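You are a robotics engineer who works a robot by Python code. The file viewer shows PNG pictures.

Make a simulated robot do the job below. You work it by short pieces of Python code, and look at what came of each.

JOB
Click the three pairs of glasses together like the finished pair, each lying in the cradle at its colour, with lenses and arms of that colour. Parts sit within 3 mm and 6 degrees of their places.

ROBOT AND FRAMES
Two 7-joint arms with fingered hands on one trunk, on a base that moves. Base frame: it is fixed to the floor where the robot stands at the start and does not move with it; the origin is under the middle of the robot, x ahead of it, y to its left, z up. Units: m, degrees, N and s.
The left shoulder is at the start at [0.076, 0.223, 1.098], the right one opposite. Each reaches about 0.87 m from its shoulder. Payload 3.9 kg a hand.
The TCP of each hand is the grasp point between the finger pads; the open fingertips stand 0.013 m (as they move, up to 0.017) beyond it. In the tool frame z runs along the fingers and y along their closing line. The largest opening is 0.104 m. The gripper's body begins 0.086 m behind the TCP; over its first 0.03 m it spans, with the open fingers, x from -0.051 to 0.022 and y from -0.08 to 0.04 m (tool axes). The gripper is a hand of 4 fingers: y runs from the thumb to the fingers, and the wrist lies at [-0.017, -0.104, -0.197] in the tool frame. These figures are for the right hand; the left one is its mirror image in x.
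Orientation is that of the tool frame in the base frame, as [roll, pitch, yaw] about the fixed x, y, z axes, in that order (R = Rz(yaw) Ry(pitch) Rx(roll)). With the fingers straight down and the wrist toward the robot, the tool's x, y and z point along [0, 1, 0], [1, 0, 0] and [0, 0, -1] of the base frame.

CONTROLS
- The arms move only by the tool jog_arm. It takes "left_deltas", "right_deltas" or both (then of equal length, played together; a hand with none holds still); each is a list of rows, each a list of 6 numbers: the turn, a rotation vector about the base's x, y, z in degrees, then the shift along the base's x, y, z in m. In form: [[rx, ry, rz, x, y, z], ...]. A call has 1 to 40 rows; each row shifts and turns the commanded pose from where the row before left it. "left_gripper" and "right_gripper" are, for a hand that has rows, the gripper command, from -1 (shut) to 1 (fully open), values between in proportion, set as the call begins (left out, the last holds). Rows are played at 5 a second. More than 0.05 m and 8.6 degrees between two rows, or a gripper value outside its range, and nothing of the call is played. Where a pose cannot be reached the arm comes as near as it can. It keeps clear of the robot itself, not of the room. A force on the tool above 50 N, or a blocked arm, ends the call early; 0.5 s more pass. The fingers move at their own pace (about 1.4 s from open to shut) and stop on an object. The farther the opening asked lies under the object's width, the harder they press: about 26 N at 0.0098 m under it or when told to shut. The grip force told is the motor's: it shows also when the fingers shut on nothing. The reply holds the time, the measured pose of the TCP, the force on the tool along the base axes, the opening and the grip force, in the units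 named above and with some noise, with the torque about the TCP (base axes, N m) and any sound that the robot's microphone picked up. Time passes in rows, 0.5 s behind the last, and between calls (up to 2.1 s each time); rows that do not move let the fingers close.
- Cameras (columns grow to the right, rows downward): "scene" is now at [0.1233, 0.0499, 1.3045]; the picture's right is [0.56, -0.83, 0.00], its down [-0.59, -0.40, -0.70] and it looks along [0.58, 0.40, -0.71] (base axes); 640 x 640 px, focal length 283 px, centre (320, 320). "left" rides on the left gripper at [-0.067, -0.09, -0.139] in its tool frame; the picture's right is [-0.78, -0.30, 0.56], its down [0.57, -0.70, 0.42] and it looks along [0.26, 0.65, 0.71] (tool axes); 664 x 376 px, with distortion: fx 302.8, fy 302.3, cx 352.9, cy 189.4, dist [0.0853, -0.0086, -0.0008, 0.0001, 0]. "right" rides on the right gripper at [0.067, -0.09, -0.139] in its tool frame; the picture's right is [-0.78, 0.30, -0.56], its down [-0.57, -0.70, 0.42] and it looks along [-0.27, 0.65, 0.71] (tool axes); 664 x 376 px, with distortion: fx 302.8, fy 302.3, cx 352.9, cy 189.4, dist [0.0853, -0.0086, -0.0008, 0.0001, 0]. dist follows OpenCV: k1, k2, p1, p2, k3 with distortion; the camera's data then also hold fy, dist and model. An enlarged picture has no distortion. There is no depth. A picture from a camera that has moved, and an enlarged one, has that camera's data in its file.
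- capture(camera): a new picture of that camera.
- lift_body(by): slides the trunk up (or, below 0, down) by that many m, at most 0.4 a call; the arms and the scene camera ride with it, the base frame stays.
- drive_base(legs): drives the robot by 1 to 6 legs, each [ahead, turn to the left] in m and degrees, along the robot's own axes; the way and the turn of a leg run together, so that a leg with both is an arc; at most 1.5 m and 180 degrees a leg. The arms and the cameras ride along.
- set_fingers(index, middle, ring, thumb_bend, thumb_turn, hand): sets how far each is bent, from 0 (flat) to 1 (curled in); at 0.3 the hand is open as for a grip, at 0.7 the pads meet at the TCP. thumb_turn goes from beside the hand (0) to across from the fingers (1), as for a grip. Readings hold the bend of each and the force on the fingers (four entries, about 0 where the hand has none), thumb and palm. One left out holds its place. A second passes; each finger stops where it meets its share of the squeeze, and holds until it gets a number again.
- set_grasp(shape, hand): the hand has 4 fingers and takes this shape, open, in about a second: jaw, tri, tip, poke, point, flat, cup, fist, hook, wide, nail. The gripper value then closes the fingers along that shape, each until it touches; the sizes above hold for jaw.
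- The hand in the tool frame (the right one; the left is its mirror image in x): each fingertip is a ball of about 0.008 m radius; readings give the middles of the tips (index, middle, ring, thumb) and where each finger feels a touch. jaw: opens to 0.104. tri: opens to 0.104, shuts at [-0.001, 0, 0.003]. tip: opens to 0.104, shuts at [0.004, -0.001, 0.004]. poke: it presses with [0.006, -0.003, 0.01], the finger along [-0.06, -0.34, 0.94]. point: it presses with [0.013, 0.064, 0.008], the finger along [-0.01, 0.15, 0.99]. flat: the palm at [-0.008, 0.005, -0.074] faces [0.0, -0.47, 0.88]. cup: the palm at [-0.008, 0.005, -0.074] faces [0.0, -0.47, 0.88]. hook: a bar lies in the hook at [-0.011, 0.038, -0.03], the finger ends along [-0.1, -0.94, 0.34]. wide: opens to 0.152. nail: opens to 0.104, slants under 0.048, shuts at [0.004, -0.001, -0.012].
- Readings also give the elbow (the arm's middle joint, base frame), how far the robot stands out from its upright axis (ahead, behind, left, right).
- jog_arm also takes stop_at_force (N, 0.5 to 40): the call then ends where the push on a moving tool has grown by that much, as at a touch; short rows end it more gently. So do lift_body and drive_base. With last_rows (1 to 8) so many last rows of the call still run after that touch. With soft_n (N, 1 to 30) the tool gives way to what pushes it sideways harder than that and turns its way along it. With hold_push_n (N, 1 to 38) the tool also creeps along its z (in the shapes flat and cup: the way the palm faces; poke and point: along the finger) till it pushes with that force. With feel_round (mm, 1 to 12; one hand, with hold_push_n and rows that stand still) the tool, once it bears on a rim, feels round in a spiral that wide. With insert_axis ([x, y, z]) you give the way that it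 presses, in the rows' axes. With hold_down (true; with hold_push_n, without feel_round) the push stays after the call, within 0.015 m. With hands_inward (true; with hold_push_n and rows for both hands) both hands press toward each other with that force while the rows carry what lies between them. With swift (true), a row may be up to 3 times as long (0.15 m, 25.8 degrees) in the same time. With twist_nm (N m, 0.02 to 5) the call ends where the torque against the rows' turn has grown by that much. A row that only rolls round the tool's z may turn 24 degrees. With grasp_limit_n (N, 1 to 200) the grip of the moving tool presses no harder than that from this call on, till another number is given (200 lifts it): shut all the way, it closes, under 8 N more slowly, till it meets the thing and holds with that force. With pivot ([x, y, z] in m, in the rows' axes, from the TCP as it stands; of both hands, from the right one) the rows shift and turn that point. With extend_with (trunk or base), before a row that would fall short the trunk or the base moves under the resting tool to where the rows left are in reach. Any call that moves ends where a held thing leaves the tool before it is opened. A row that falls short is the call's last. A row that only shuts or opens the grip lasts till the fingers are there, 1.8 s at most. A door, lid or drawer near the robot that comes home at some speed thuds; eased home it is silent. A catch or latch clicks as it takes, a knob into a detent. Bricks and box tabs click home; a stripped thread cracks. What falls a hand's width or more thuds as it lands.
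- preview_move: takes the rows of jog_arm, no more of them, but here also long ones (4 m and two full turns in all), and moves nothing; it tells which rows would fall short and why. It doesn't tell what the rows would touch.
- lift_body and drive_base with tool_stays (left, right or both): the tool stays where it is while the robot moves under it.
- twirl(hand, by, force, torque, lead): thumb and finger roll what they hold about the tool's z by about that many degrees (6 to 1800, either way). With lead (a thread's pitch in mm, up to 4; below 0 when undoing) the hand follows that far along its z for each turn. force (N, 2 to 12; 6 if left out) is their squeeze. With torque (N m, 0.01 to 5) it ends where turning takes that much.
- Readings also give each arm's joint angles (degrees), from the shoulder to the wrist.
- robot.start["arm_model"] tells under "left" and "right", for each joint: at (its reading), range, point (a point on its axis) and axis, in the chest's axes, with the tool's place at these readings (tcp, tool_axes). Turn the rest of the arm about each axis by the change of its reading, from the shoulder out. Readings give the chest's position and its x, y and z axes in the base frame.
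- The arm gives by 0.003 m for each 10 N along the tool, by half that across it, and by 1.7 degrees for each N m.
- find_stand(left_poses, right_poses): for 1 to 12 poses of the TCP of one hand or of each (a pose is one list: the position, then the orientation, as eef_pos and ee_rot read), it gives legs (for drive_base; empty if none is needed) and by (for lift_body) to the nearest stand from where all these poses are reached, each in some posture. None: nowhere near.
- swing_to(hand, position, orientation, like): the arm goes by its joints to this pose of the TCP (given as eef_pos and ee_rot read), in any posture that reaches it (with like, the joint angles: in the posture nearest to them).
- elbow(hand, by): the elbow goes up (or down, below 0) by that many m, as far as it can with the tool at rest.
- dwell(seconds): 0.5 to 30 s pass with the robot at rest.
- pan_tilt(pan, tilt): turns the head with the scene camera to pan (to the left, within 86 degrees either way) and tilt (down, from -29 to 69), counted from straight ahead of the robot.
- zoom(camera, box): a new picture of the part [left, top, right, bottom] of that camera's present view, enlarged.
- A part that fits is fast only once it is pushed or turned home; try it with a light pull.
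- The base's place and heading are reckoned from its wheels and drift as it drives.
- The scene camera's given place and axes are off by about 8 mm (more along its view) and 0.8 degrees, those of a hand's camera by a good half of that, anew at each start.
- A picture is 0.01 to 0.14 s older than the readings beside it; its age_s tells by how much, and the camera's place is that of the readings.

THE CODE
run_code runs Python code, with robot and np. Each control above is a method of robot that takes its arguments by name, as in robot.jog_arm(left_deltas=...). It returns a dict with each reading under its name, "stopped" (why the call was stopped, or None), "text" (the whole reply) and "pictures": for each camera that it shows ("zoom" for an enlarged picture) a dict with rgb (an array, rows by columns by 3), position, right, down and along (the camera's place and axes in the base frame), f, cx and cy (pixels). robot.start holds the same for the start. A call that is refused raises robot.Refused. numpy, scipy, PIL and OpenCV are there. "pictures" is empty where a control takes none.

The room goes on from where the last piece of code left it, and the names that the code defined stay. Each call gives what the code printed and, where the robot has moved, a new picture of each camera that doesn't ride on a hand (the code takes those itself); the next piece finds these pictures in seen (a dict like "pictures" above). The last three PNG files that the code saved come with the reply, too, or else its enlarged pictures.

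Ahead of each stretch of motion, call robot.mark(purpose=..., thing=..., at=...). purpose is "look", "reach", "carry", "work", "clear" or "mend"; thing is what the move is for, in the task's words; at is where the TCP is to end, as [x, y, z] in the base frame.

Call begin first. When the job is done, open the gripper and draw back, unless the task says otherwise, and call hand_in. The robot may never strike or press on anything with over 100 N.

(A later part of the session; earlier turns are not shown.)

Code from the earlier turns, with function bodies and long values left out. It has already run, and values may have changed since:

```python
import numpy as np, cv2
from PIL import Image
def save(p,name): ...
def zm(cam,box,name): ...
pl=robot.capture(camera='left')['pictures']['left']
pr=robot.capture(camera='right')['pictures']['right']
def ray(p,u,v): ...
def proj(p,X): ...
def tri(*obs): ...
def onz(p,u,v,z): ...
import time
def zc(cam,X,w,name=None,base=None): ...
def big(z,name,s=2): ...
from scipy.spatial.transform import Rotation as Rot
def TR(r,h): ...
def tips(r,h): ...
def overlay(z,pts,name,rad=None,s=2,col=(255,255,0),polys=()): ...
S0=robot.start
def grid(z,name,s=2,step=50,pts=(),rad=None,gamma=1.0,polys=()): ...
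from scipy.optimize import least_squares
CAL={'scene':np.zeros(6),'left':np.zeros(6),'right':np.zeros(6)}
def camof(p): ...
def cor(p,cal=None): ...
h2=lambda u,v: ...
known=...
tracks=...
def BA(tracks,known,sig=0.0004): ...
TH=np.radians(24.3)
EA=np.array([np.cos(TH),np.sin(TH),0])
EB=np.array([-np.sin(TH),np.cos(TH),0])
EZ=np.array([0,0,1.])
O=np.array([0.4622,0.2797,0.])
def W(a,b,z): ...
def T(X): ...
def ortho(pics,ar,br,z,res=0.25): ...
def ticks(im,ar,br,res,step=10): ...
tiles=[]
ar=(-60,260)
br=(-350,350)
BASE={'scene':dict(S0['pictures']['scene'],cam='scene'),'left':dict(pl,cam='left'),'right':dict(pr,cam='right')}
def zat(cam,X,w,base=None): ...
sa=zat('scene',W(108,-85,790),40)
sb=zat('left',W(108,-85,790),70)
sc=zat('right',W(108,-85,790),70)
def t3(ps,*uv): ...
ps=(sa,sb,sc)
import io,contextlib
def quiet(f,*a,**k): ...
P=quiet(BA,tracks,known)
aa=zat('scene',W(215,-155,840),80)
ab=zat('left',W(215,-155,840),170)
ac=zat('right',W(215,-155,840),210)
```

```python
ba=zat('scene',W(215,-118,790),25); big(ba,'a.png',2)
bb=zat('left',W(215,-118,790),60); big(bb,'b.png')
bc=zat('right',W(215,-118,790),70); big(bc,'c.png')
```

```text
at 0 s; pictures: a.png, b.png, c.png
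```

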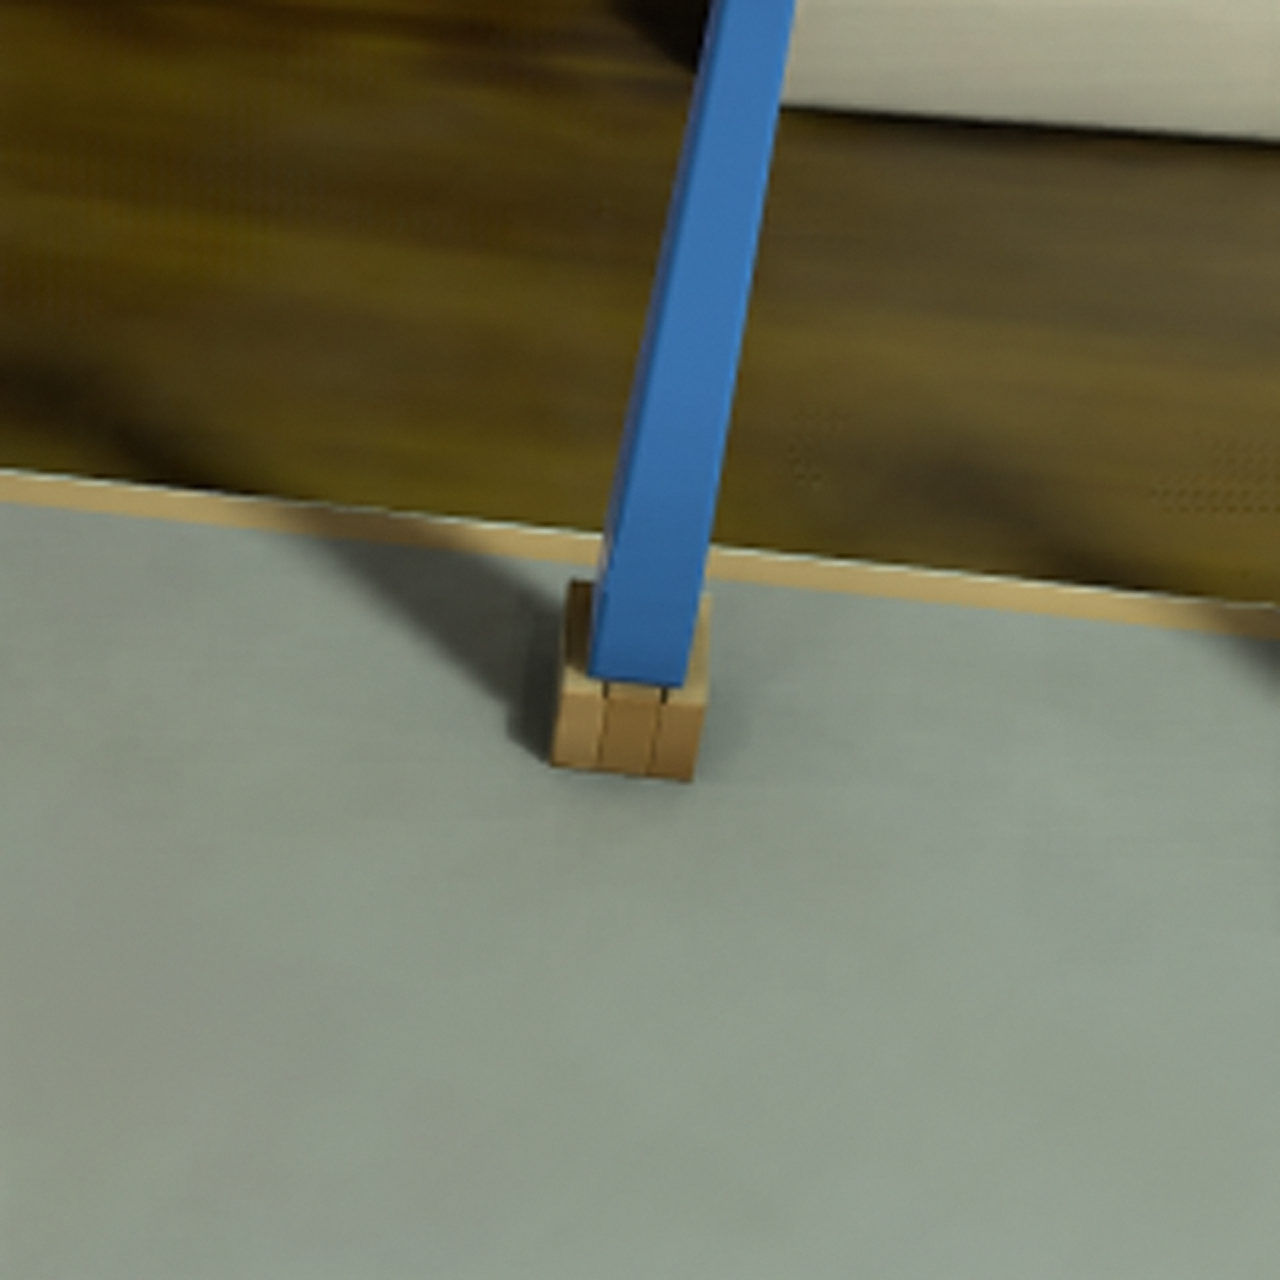

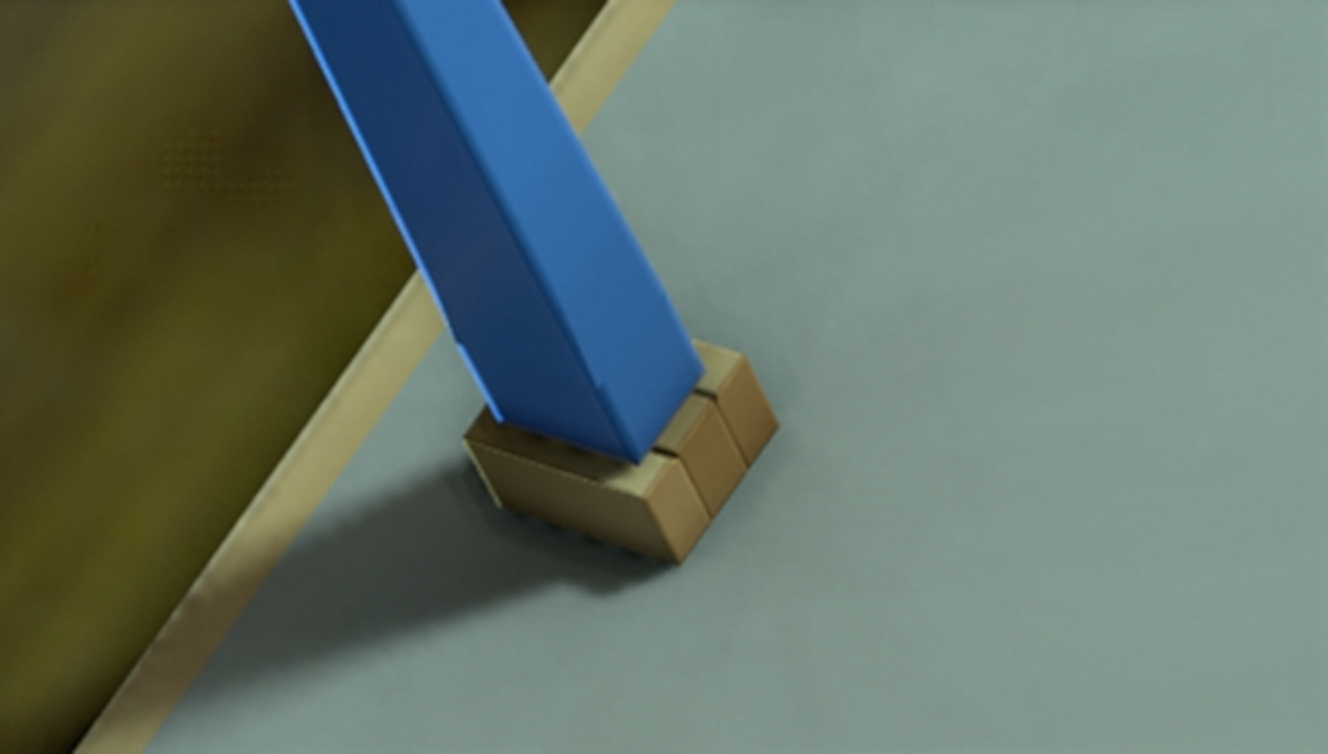

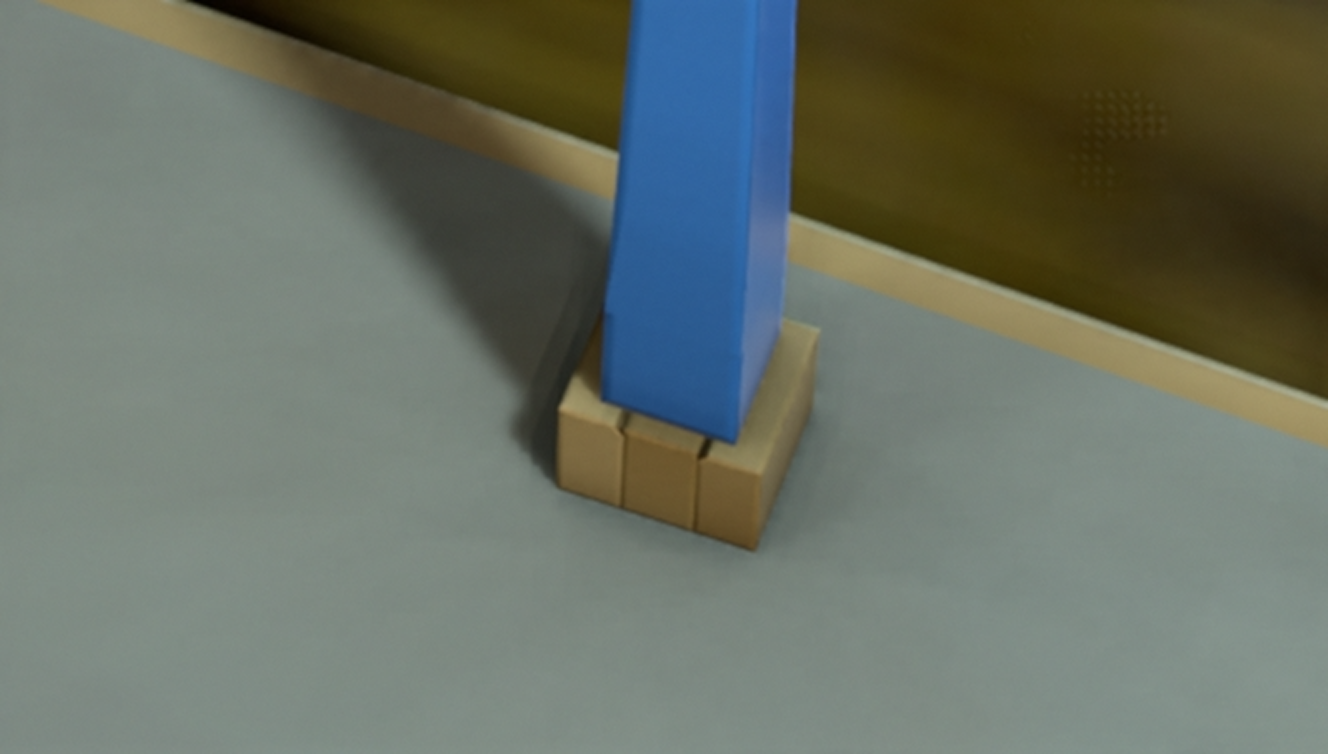

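```python
ca=zat('scene',W(210,-118,895),25); big(ca,'a.png',2)
cb=zat('left',W(210,-118,895),70); big(cb,'b.png')
cc=zat('right',W(210,-118,895),70); big(cc,'c.png')
```

```text
at 0 s; pictures: a.png, b.png, c.png
```

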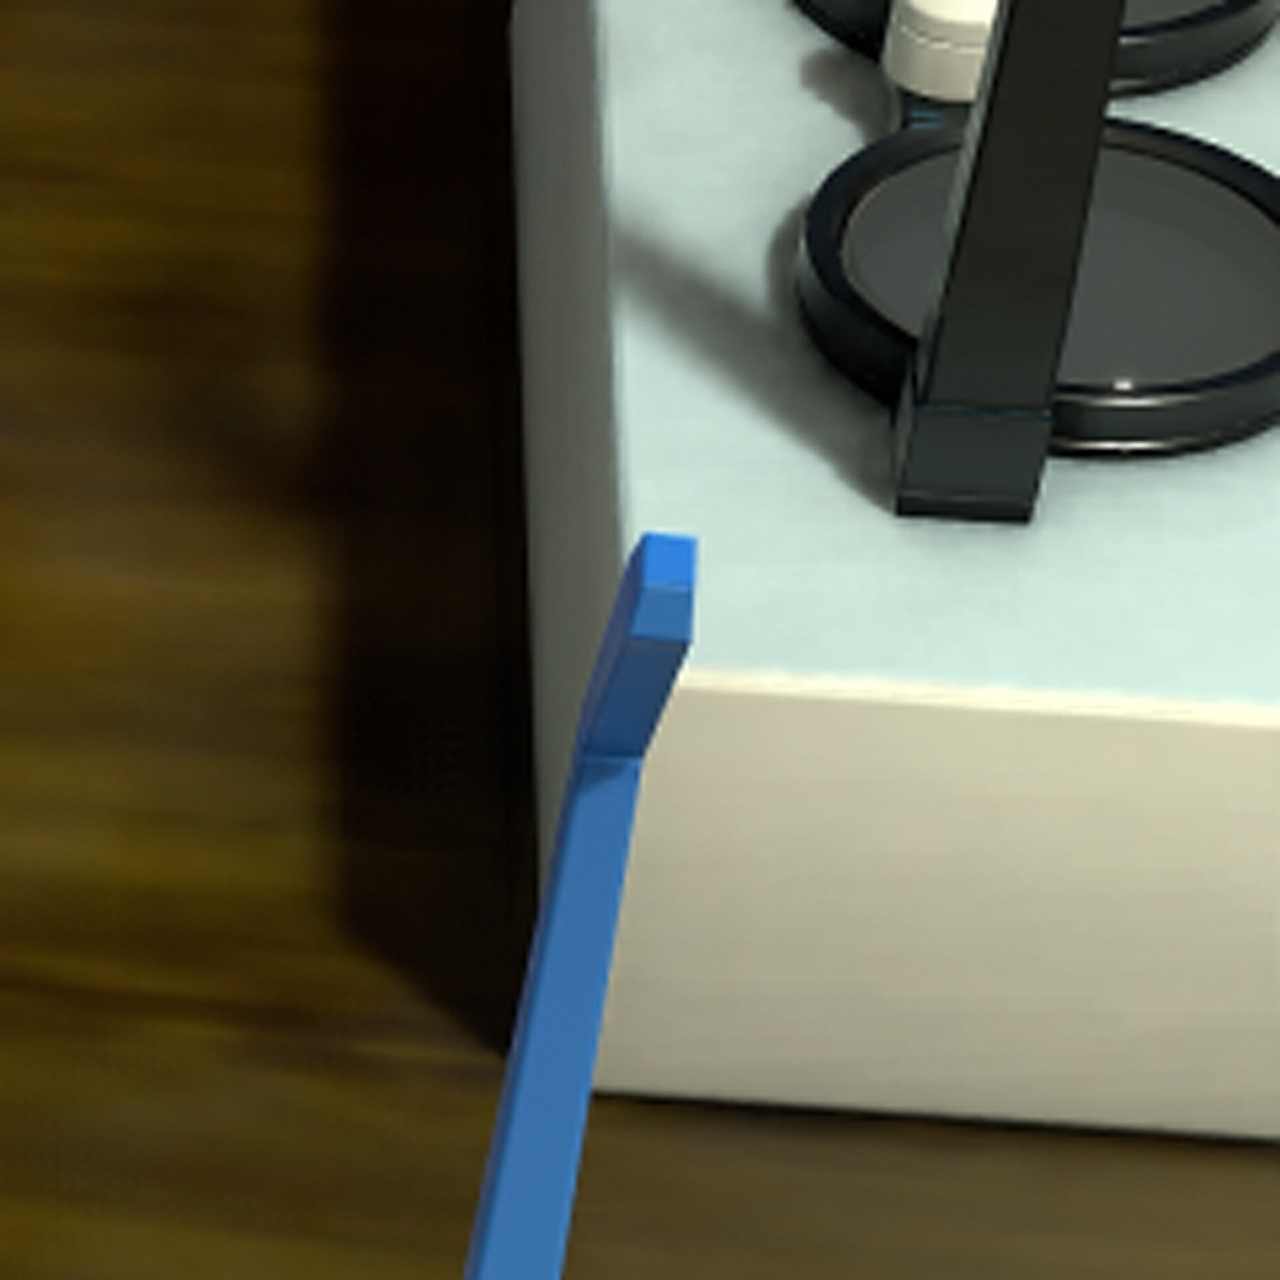

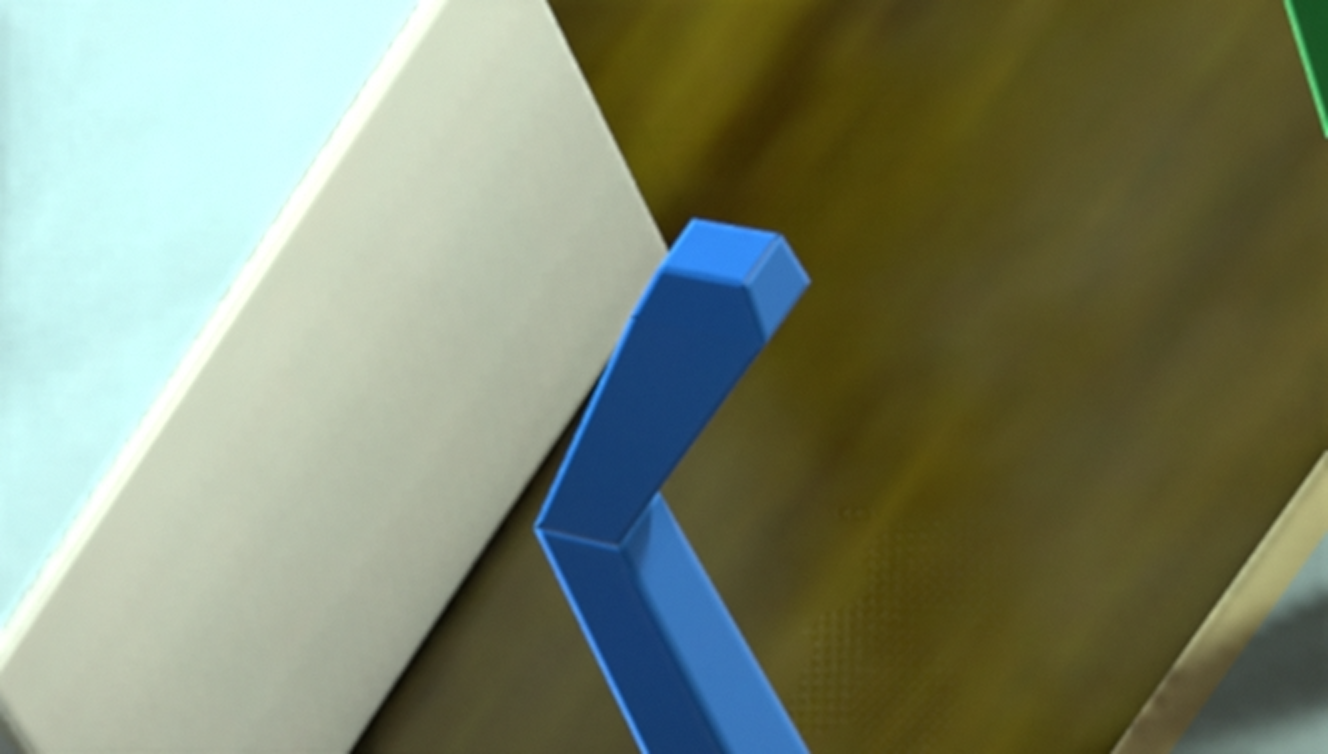

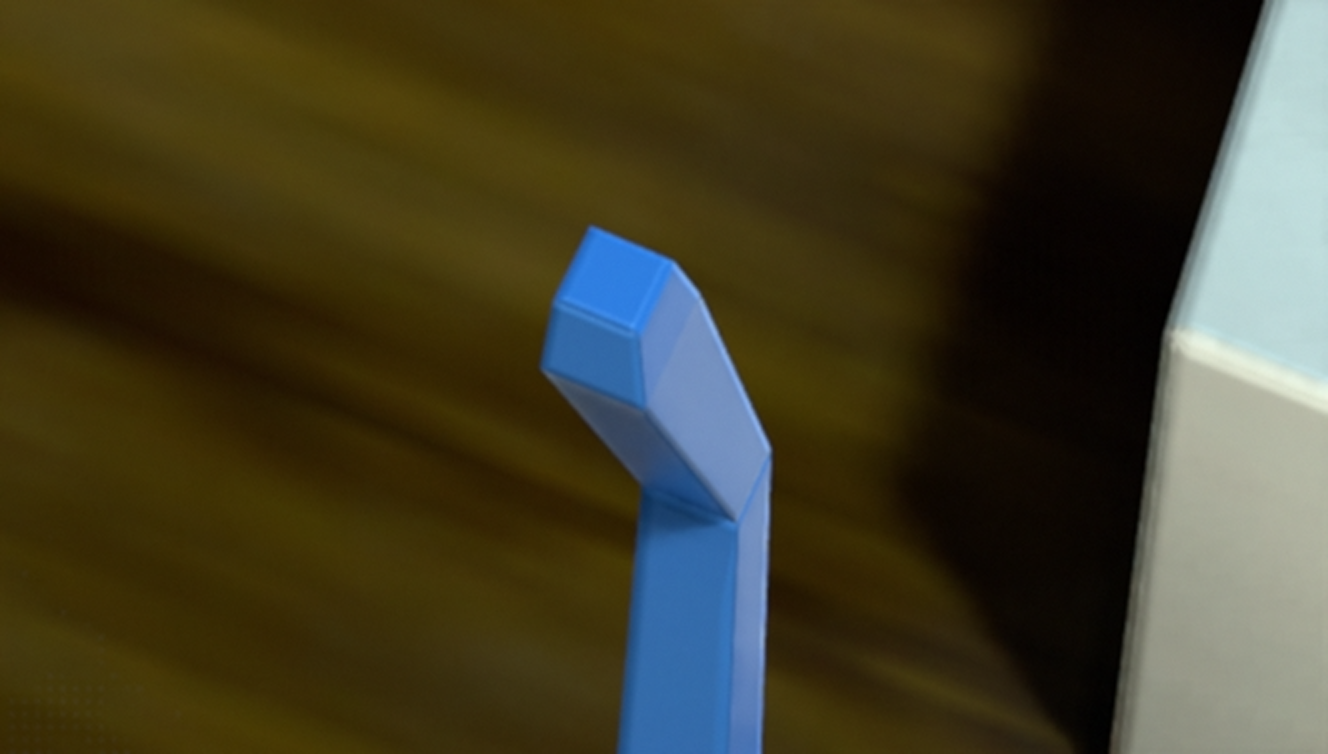

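```python
ps=(ba,bb,bc); n0=len(tracks)
tracks.update({'hNLt':t3(ps,(560,692),(644,497),(559,409)),'hNRt':t3(ps,(703,705),(746,357),(762,476)),'hNLb':t3(ps,(550,766),(679,565),(558,487)),'hNRb':t3(ps,(692,782),(780,426),(755,550)),
'hFLt':t3(ps,(570,580),(463,440),None),'hFRt':t3(ps,(713,595),None,(820,330)),
'aNL':t3(ps,(589,678),(638,465),(602,402)),'aNR':t3(ps,(683,687),(705,372),(736,443)),'aFL':t3(ps,None,(499,421),None)})
aFL=tracks.pop('aFL')
ps=(ca,cb,cc)
tracks.update({'tFL':t3(ps,(647,533),(665,267),(592,226)),'tFR':t3(ps,(697,537),(694,218),(672,261)),'tNL':t3(ps,(641,583),(745,287),(556,301)),'tNR':t3(ps,(693,588),(780,235),(636,334)),
't2NL':t3(ps,(632,636),(766,342),(541,370)),'t2NR':t3(ps,(692,642),(811,283),(646,411)),'kNL':t3(ps,(582,756),(621,547),(642,488)),'kNR':t3(ps,(642,761),(659,494),(735,521))})
P=quiet(BA,tracks,known); print({k:(np.round(v[:3]*1000,1),np.round(np.degrees(v[3:]),2)) for k,v in CAL.items()})
for k in list(P)[n0:]: print(k,np.round(T(P[k]),1),tri(*[(cor(p),u,v) for p,u,v in tracks[k]])[1])
print('aFL',T(onz(cor(bb),*h2(499,421),P['aNL'][2])))
print('kFL',T(onz(cor(cb),*h2(535,528),P['kNL'][2])),'kFR',T(onz(cor(cc),*h2(772,453),P['kNL'][2])))
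zs=P['bFL'][2]
for nm,uv in dict(inNL=(163,325),inNR=(272,352),inFL=(243,183),inFR=(345,216)).items(): print(nm,T(onz(cor(sc),*h2(*uv),zs-0.0012)))
for nm,uv in dict(inNL=(174,297),inNR=(279,319),inFL=(256,157),inFR=(355,185)).items(): print(nm,T(onz(cor(sc),*h2(*uv),zs)))
```

```text
{'scene': (array([-2.6,  3.1,  0.6]), array([-0.39, -0.37, -0.12])), 'left': (array([3.7, 2.7, 4.4]), array([-0.1 ,  0.39, -0.22])), 'right': (array([-5.7, -7.2,  8.4]), array([ 0.07, -0.32, -0.05]))}
hNLt [ 214.6 -111.9  784.3] [0.1, 0.1, 0.0]
hNRt [ 214.7 -124.3  784.3] [0.2, 0.1, 0.2]
hNLb [ 214.7 -112.1  775.5] [0.1, 0.1, 0.0]
hNRb [ 214.6 -124.4  775.6] [0.1, 0.1, 0.1]
hFLt [ 230.1 -111.9  784.1] [0.1, 0.1]
hFRt [ 229.5 -124.5  784.8] [0.0, 0.0]
aNL [ 216.5 -114.1  784.4] [0.1, 0.1, 0.1]
aNR [ 216.6 -122.3  784.5] [0.1, 0.1, 0.1]
tFL [ 202.5 -116.   910. ] [0.1, 0.1, 0.1]
tFR [ 202.8 -119.8  909.9] [0.1, 0.1, 0.1]
tNL [ 196.2 -115.8  909.6] [0.1, 0.0, 0.0]
tNR [ 196.  -119.7  909.9] [0.1, 0.1, 0.1]
t2NL [ 196.  -115.5  904.9] [0.3, 0.2, 0.3]
t2NR [ 196.1 -120.3  904.9] [0.1, 0.0, 0.1]
kNL [ 219.  -115.5  878.1] [0.1, 0.1, 0.1]
kNR [ 219.2 -120.2  878.1] [0.1, 0.1, 0.1]
aFL [ 228.1713 -113.9092  784.4334]
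kFL [ 226.5707 -115.3386  878.1444] kFR [ 226.2158 -120.4521  878.1444]
inNL [102.3777 -63.8985 794.0619]
inNR [102.3153 -68.575  794.0619]
inFL [112.7312 -63.9474 794.0619]
inFR [112.2345 -68.5494 794.0619]
inNL [103.6342 -64.1024 795.2619]
inNR [103.843  -68.5204 795.2619]
inFL [113.9151 -64.2669 795.2619]
inFR [113.7078 -68.6466 795.2619]
at 0 s; pictures: none, as the robot has not moved
```

```python
from scipy.ndimage import map_coordinates, gaussian_filter
def box(x0,x1,y0,y1,z0,z1,top=None):
    lo=[(x0,y0,z0),(x1,y0,z0),(x1,y1,z0),(x0,y1,z0)]
    a0,a1,b0,b1=top if top is not None else (x0,x1,y0,y1)
    hi=[(a0,b0,z1),(a1,b0,z1),(a1,b1,z1),(a0,b1,z1)]
    V=np.array(lo+hi,float); F=[[0,1,2,3],[4,5,6,7]]+[[i,(i+1)%4,(i+1)%4+4,i+4] for i in range(4)]
    E=[(i,(i+1)%4) for i in range(4)]+[(i+4,(i+1)%4+4) for i in range(4)]+[(i,i+4) for i in range(4)]
    return V,F,E
def lathe(prof,cx=0,cy=0,n=64,closed=True,vert=False):
    t=np.arange(n)*2*np.pi/n; V=np.concatenate([np.stack([cx+r*np.cos(t),cy+r*np.sin(t),np.full(n,float(z))],1) for r,z in prof])
    m=len(prof); F=[];E=[]
    for j in range(m):
        for i in range(n):
            E.append((j*n+i,j*n+(i+1)%n))
            if j<m-1 or closed:
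                k=(j+1)%m; F.append([j*n+i,j*n+(i+1)%n,k*n+(i+1)%n,k*n+i])
                if vert: E.append((j*n+i,k*n+i))
    if not closed: F+=[list(range(n)),list(range((m-1)*n,m*n))]
    return V,F,E
def join(*ms):
    V=[];F=[];E=[];o=0
    for v,f,e in ms:
        V.append(v);F+=[[i+o for i in x] for x in f];E+=[(i+o,j+o) for i,j in e];o+=len(v)
    return np.concatenate(V),F,np.array(E)
FD=dict(Ro=26.3,H=6.5,Rl=20.3,hl=2.0,Rs=22.9,hs=5.5,Rc=24.0,c=33.0,ab0=6.0,ab1=14.0,hb=5.5,sa=11.0,sb=66.4,sl=6.45,sw=4.95,sh=11.5,hp=10.0)
def frame_mesh(d):
    ms=[]
    for s in (1,-1):
        ms.append(lathe([(d['Ro'],0),(d['Ro'],d['H']),(d['Rc'],d['H']),(d['Rs'],d['hs']),(d['Rs'],d['hl']),(d['Rl'],d['hl']),(d['Rl'],0)],0,s*d['c']))
        ms.append(box(d['sa']-d['sl'],d['sa']+d['sl'],s*(d['sb']-d['sw']),s*(d['sb']+d['sw']),0,d['sh']))
        ms.append(box(d['sa']-d['sl'],d['sa']+d['sl'],s*56.0,s*d['sb'],0,2))
    ms.append(box(d['ab0'],d['ab1'],-10.5,10.5,0,d['hb']))
    ms.append(lathe([(1.6,d['hb']),(1.6,d['hp'])],(d['ab0']+d['ab1'])/2,0,12,False))
    return join(*ms)
RT=np.stack([EA,EB,EZ],1)
def place(V,pose):   # pose: a,b,z (mm), rot about a,b,z (deg)
    R=Rot.from_euler('xyz',pose[3:6],degrees=True).as_matrix()
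    return O+((V@R.T+np.array(pose[:3]))/1000)@RT.T
def colmap(p,col):
    key='_cm'+col
    if key not in p:
        f=gaussian_filter(p['rgb'].astype(np.float32),(0.7,0.7,0)); R_,G_,B_=f[...,0],f[...,1],f[...,2]
        p[key]={'r':R_-np.maximum(G_,B_),'g':G_-np.maximum(R_,B_),'b':B_-(R_+G_)/2,'w':f.mean(2)}[col]
    return p[key]
def sil_samples(q,Xw,F,E,step=4):
    H,Wd=q['rgb'].shape[:2]; uv=proj(q,Xw); S=2
    m=np.zeros((H*S,Wd*S),np.uint8); pts=np.round(np.clip((uv+0.5)*S-0.5,-2e4,2e4)*16).astype(np.int32)
    for f in F: cv2.fillConvexPoly(m,pts[f],255,8,4)
    L=np.linalg.norm(uv[E[:,1]]-uv[E[:,0]],axis=1); I=[];Tt=[]
    for k in np.where(L>0.8)[0]:
        n=min(max(1,int(L[k]/step)),200); I+=[k]*n; Tt+=list((np.arange(n)+0.5)/n)
    I=np.array(I);Tt=np.array(Tt)[:,None]; a,b=uv[E[I,0]],uv[E[I,1]]
    Xs=Xw[E[I,0]]*(1-Tt)+Xw[E[I,1]]*Tt; x=proj(q,Xs); d=(b-a)/L[I,None]; n=np.stack([-d[:,1],d[:,0]],1)
    def M(y):
        j=np.round((y+0.5)*S-0.5).astype(int); return m[np.clip(j[:,1],0,H*S-1),np.clip(j[:,0],0,Wd*S-1)]>0
    p1,m1,p3,m3=M(x+0.8*n),M(x-0.8*n),M(x+3*n),M(x-3*n)
    ok=(p1!=m1)&(p1==p3)&(m1==m3)&(x[:,0]>6)&(x[:,0]<Wd-7)&(x[:,1]>6)&(x[:,1]<H-7)
    n[p1]*=-1
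    return I[ok],Tt[ok],x[ok],n[ok]
def find_edges(cm,x,n,w,thr):
    s=np.arange(-w-2,w+2.01,0.5); pts=x[:,None]+n[:,None]*s[None,:,None]
    pr_=map_coordinates(cm,[pts[...,1],pts[...,0]],order=1,mode='nearest')
    g=(pr_[:,:-4]-pr_[:,4:]); sc_=s[2:-2]
    k=np.argmax(g*np.exp(-0.5*(sc_/(w*1.0))**2),1); ok=(k>0)&(k<len(sc_)-1); k=np.clip(k,1,len(sc_)-2); r=np.arange(len(x))
    g0,g1,g2=g[r,k-1],g[r,k],g[r,k+1]; ok&=(g1>thr)&(g1>=g0)&(g1>=g2)
    off=sc_[k]+0.5*0.5*(g0-g2)/np.minimum(g0-2*g1+g2,-1e-6)
    return x+n*off[:,None],ok
def fit(build,x0,views,ws=(3,1.5,0.8,0.5),prior=None,thr=8,camfn=None,verbose=True,mask=None):
    # build(x)->list of (Xw,F,E,col); views: raw pictures; camfn(x,p)->corrected camera
    x=np.array(x0,float); camfn=camfn or (lambda x,p:cor(p))
    for w in ws:
        ob=[]; objs=build(x)
        for vi,p in enumerate(views):
            q=camfn(x,p)
            for oi,(Xw,F,E,col) in enumerate(objs):
                dep=(Xw.mean(0)-q['position'])@q['along']
                if dep<0.03: continue
                ppm=q['f']/dep/1000; uv=proj(q,Xw); H,Wd=p['rgb'].shape[:2]
                if uv[:,0].max()<0 or uv[:,0].min()>Wd or uv[:,1].max()<0 or uv[:,1].min()>H: continue
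                I,Tt,xx,n=sil_samples(q,Xw,F,E)
                if not len(I): continue
                y,ok=find_edges(colmap(p,col),xx,n,max(2,round(w*ppm)),thr)
                if mask is not None: ok&=mask(q,xx,oi)
                if ok.sum(): ob.append((vi,oi,E[I[ok]],Tt[ok],y[ok],n[ok],ppm,len(I)))
        def res(x,parts=False):
            objs=build(x); qs=[camfn(x,p) for p in views]; out=[]
            for vi,oi,e,Tt,y,n,ppm,_ in ob:
                Xw=objs[oi][0]; out.append(((proj(qs[vi],Xw[e[:,0]]*(1-Tt)+Xw[e[:,1]]*Tt)-y)*n).sum(1)/ppm)
            if parts: return out
            if prior is not None: out.append(np.array(prior(x)))
            return np.concatenate(out)
        nob=sum(len(o[3]) for o in ob); fs=max(0.08,w/5)
        def rr(x):
            r=res(x); a=r[:nob]; r[:nob]=np.sign(a)*fs*np.sqrt(np.log1p((a/fs)**2)); return r
        s=least_squares(rr,x,max_nfev=15,diff_step=None); x=s.x
    if verbose:
        for o,r in zip(ob,res(x,True)): print('  view',o[0],camof(views[o[0]]),'obj',o[1],'n %d/%d'%(len(r),o[7]),'med|r| %.2f mean %.2f'%(np.median(abs(r)),np.median(r)))
    return x
def show(objs,views,name,camfn=None,s=2,pts=(),cols=2):
    ims=[]
    for p in views:
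        q=camfn(p) if camfn else cor(p); im=cv2.resize(p['rgb'],None,fx=s,fy=s,interpolation=cv2.INTER_CUBIC).copy()
        for Xw,F,E,col in objs:
            if (Xw.mean(0)-q['position'])@q['along']<0.03: continue
            I,Tt,x,n=sil_samples(q,Xw,F,E,3)
            for u,v in (x+0.5)*s-0.5: cv2.circle(im,(int(round(u*8)),int(round(v*8))),6,(255,255,0),-1,cv2.LINE_AA,3)
        for X in pts:
            u,v=(proj(q,X)[0]+0.5)*s-0.5
            if abs(u)<1e4 and abs(v)<1e4: cv2.drawMarker(im,(int(round(u)),int(round(v))),(255,0,255),cv2.MARKER_CROSS,10,1)
        ims.append(im)
    Image.fromarray(mont(ims,cols)).save(name)
def mont(ims,cols=2):
    rows=[]
    for i in range(0,len(ims),cols):
        r=ims[i:i+cols]; h=max(x.shape[0] for x in r); rows.append(np.hstack([np.pad(x,((0,h-x.shape[0]),(0,0),(0,0))) for x in r]))
    w=max(r.shape[1] for r in rows); return np.vstack([np.pad(r,((0,0),(0,w-r.shape[1]),(0,0))) for r in rows])
VF=[zat('scene',W(100,0,788),90),zat('scene',W(100,-161,788),90),zat('scene',W(100,161,788),90),
    zat('left',W(100,33,788),115),zat('left',W(100,-40,788),115),zat('left',W(100,-125,788),115),zat('left',W(100,-195,788),115),zat('left',W(100,125,788),115),
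    zat('right',W(100,-125,788),115),zat('right',W(100,-195,788),115)]
keys=['Ro','H','Rl','hl','c','ab0','ab1','hb','sa','sb','sl','sw','sh']
def build(x):
    d=dict(FD); d.update(zip(keys,x[18:])); V,F,E=frame_mesh(d)
    return [(place(V,x[6*i:6*i+6]),F,E,c) for i,c in enumerate('gbr')]
x0=np.r_[[98,161,783.7,0,0,0],[98,0,783.7,0,0,0],[99,-161,783.7,0,0,0],[FD[k] for k in keys]]
t0=time.time(); x=fit(build,x0,VF); print(time.time()-t0); print(x[:18].reshape(3,6)); print(dict(zip(keys,np.round(x[18:],2))))
show(build(x),[VF[0],VF[1]],'a.png',s=1.25); show(build(x),[VF[3],VF[4],VF[8],VF[9]],'b.png',s=1.2)
```

```text
view 0 scene obj 0 n 59/80 med|r| 0.06 mean -0.05
  view 0 scene obj 1 n 253/363 med|r| 0.05 mean -0.02
  view 0 scene obj 2 n 56/79 med|r| 0.13 mean 0.02
  view 1 scene obj 1 n 49/73 med|r| 0.04 mean 0.01
  view 1 scene obj 2 n 216/356 med|r| 0.10 mean 0.02
  view 2 scene obj 0 n 222/343 med|r| 0.08 mean -0.04
  view 2 scene obj 1 n 52/77 med|r| 0.03 mean -0.01
  view 3 left obj 0 n 8/16 med|r| 0.02 mean 0.02
  view 3 left obj 1 n 336/527 med|r| 0.03 mean -0.01
  view 4 left obj 1 n 256/404 med|r| 0.04 mean -0.01
  view 4 left obj 2 n 1/3 med|r| 0.18 mean 0.18
  view 5 left obj 1 n 9/22 med|r| 0.04 mean -0.04
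  view 5 left obj 2 n 228/461 med|r| 0.10 mean 0.00
  view 6 left obj 2 n 180/396 med|r| 0.10 mean -0.04
  view 7 left obj 0 n 273/469 med|r| 0.05 mean 0.00
  view 8 right obj 1 n 4/9 med|r| 0.22 mean -0.22
  view 8 right obj 2 n 298/522 med|r| 0.05 mean 0.02
  view 9 right obj 2 n 254/479 med|r| 0.06 mean 0.03
6.4745869636535645
[[  96.4715  160.2721  784.3042   -0.1963    0.2744    0.1075]
 [  96.1858   -0.43    784.3604   -0.0925   -0.0268    0.2326]
 [  97.6278 -159.915   784.6515   -0.3312    0.1041    0.0789]]
{'Ro': np.float64(26.18), 'H': np.float64(5.97), 'Rl': np.float64(20.21), 'hl': np.float64(1.12), 'c': np.float64(32.61), 'ab0': np.float64(6.02), 'ab1': np.float64(15.86), 'hb': np.float64(5.58), 'sa': np.float64(11.82), 'sb': np.float64(65.7), 'sl': np.float64(6.49), 'sw': np.float64(4.95), 'sh': np.float64(11.24)}
at 0 s; pictures: a.png, b.png
```

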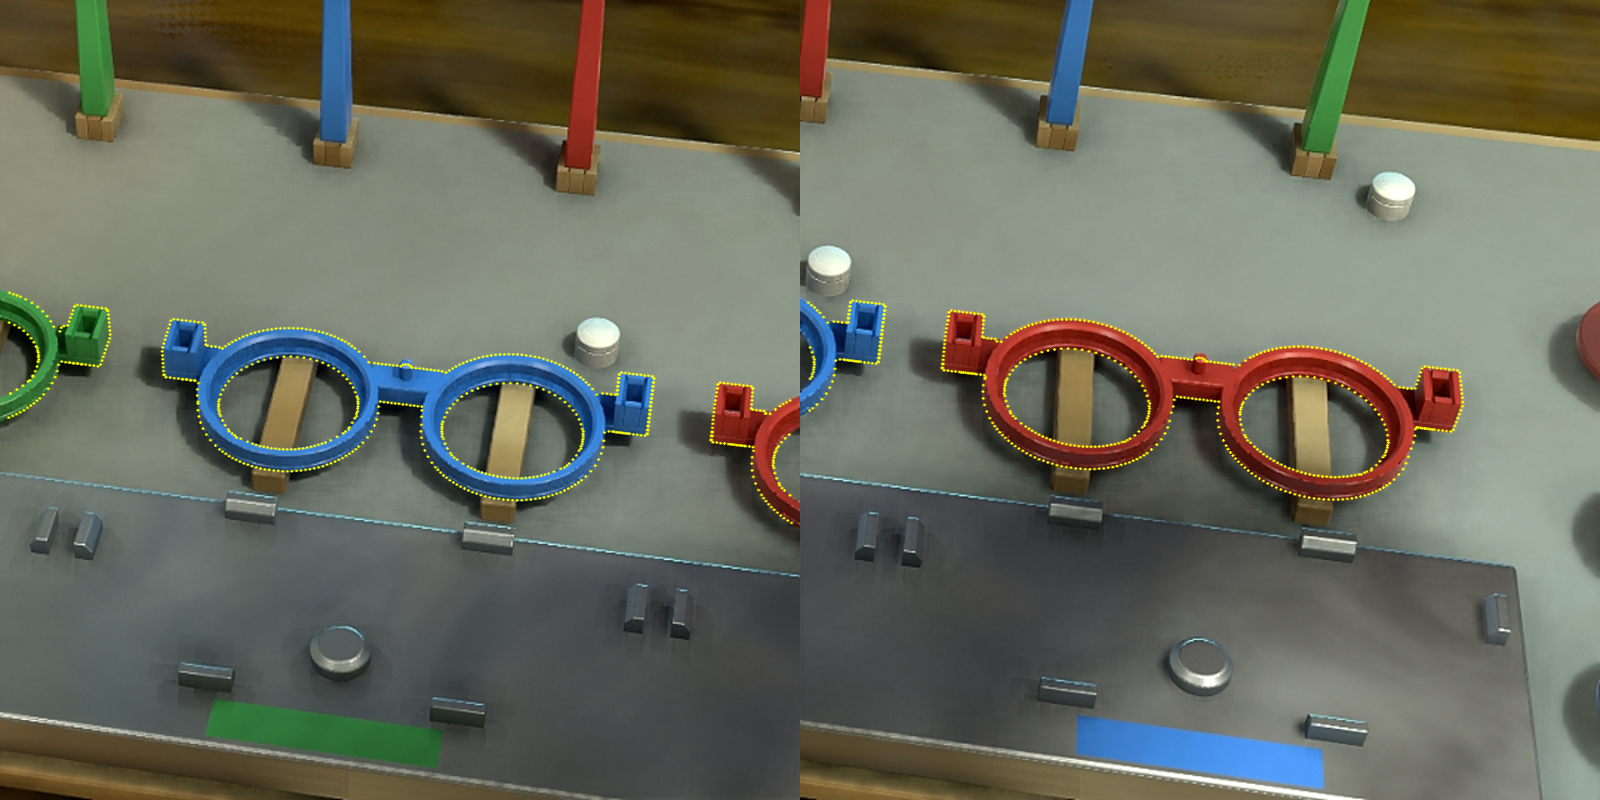

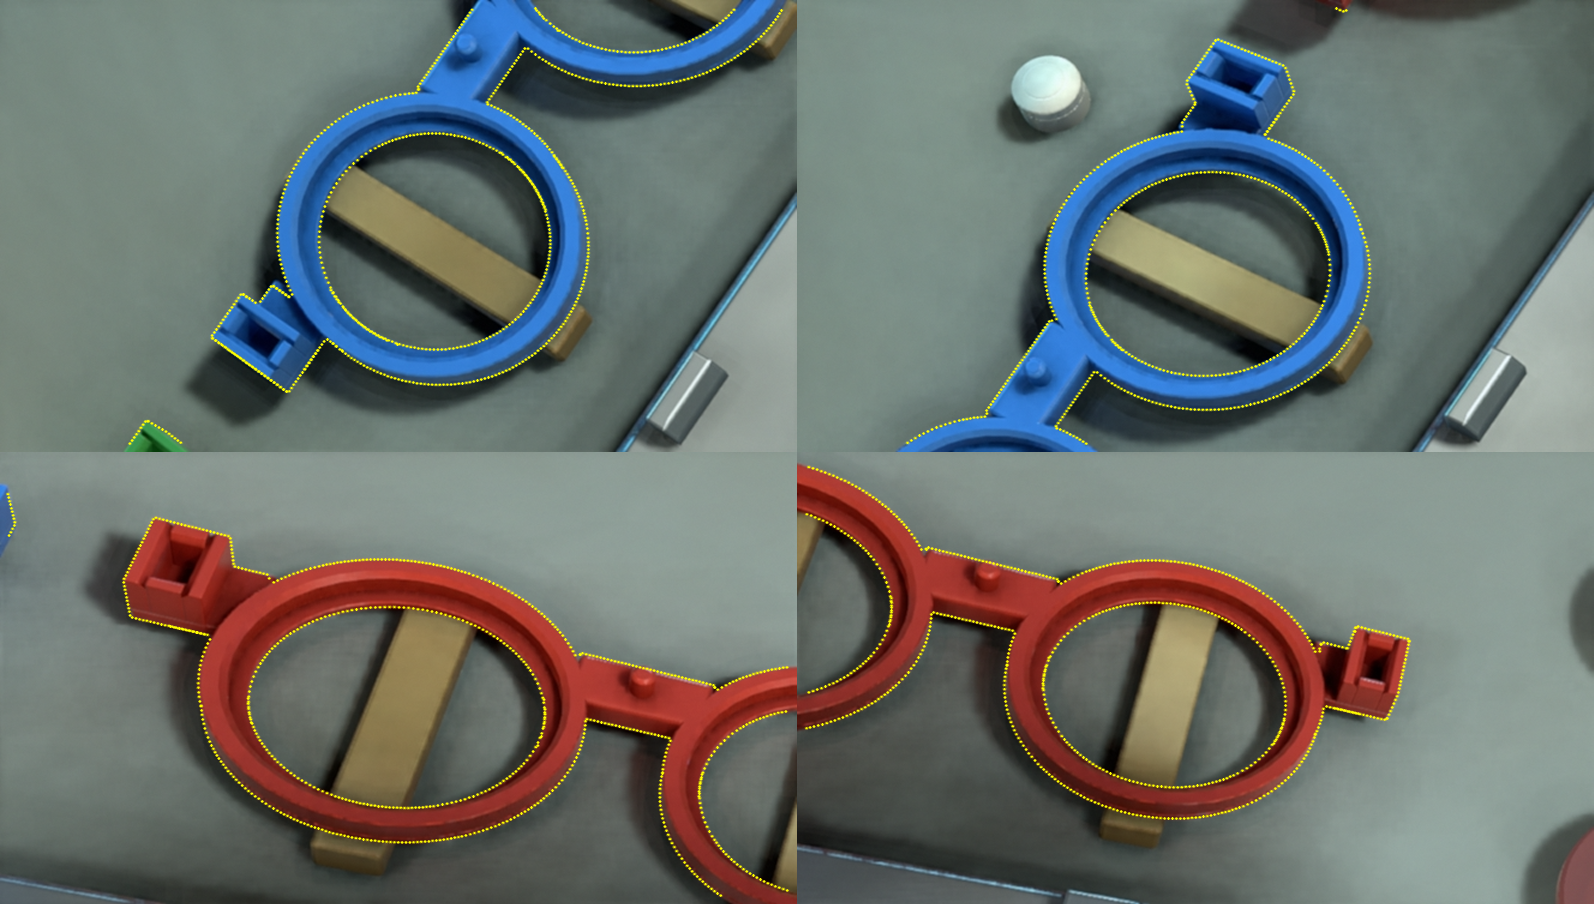

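```python
FD.update(zip(keys,[float(v) for v in x[18:]])); FPOSE=dict(zip('gbr',x[:18].reshape(3,6).copy()))
da=zat('scene',W(20,-161,792),70); big(da,'a.png',2)
db=zat('left',W(20,-40,792),170); big(db,'b.png')
dc=zat('right',W(20,-161,792),190); big(dc,'c.png')
```

```text
at 0 s; pictures: a.png, b.png, c.png
```

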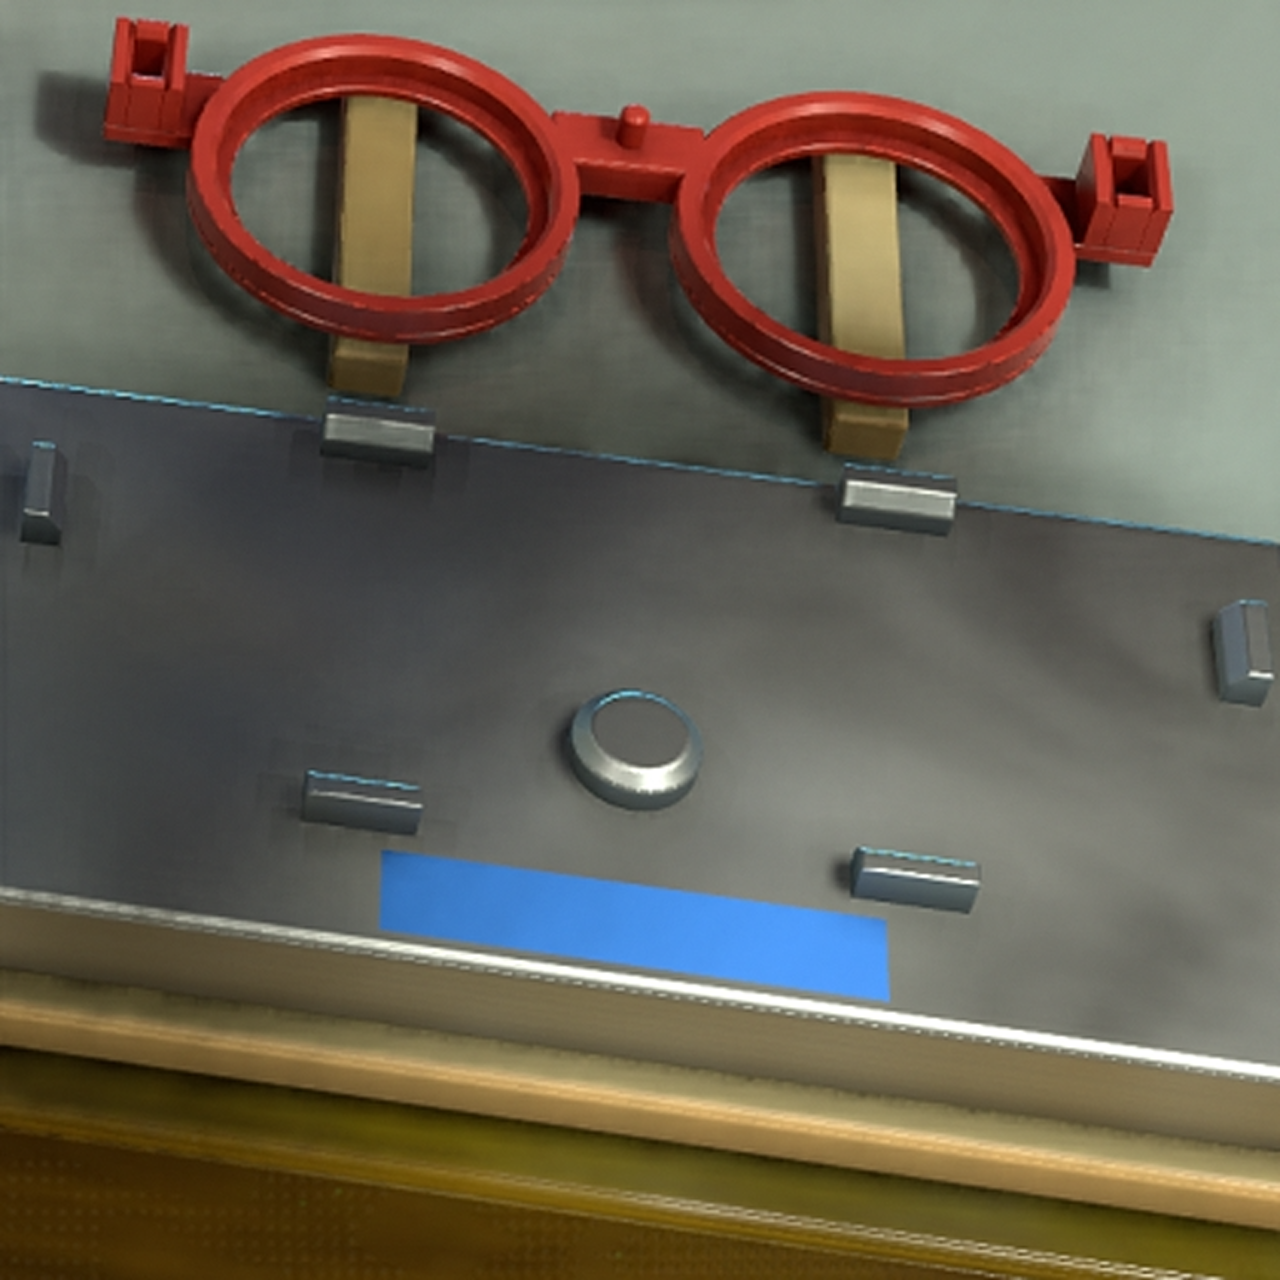

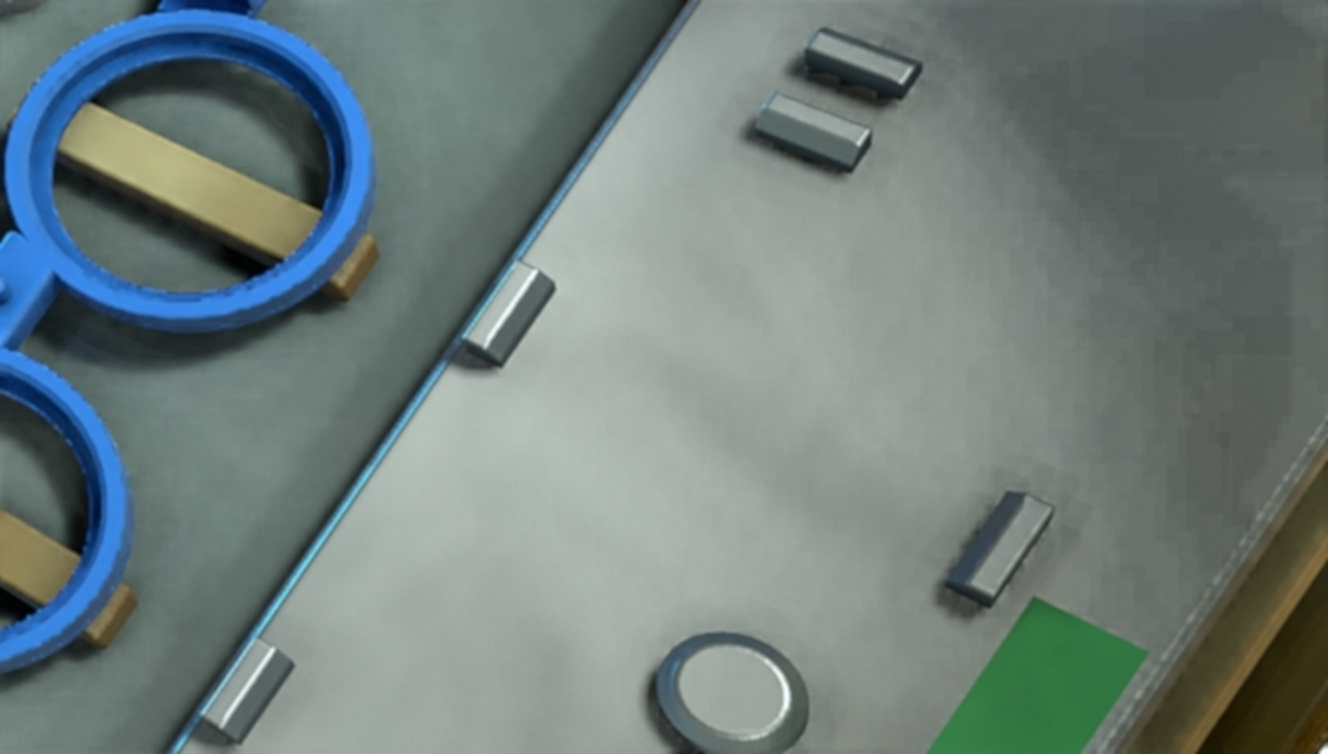

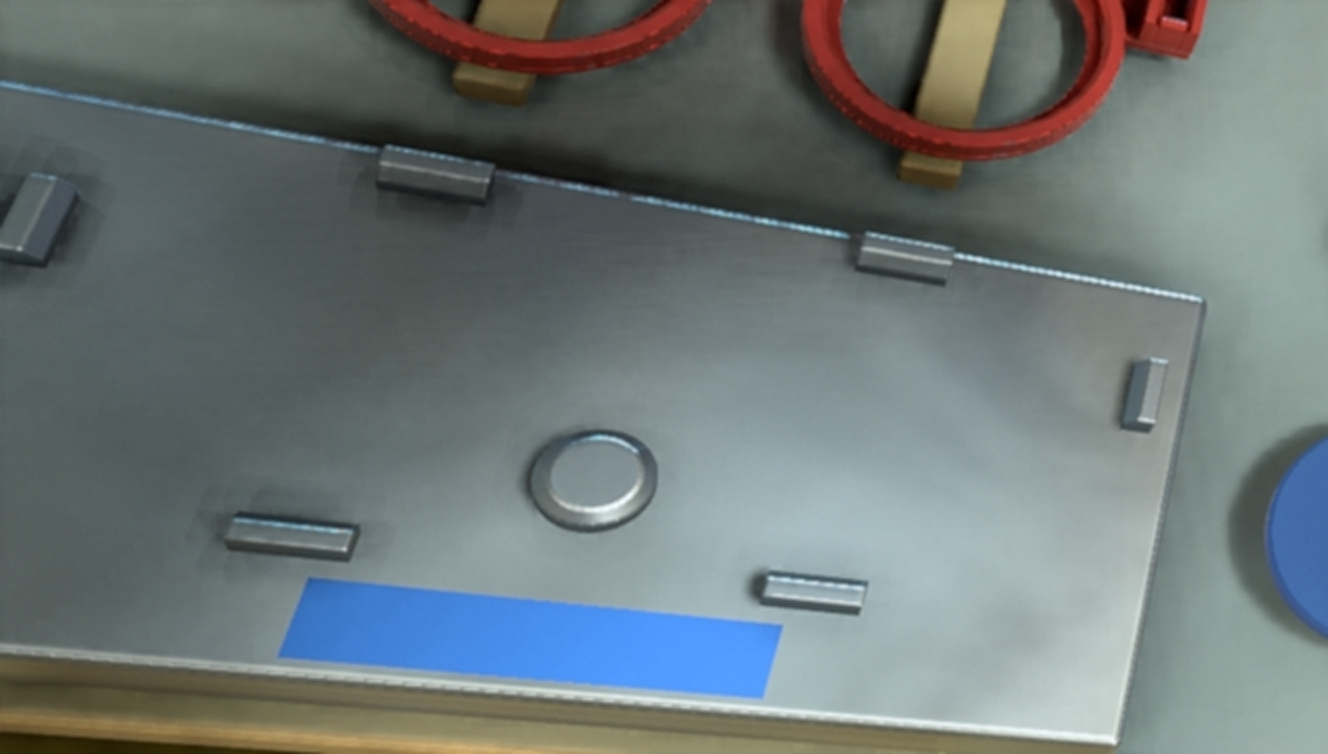

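```python
ea=zat('scene',W(40,-287,785),55); big(ea,'a.png',2)
eb=zat('left',W(110,-287,785),120); big(eb,'b.png')
ec=zat('scene',W(70,287,785),65); big(ec,'c.png')
```

```text
at 0 s; pictures: a.png, b.png, c.png
```

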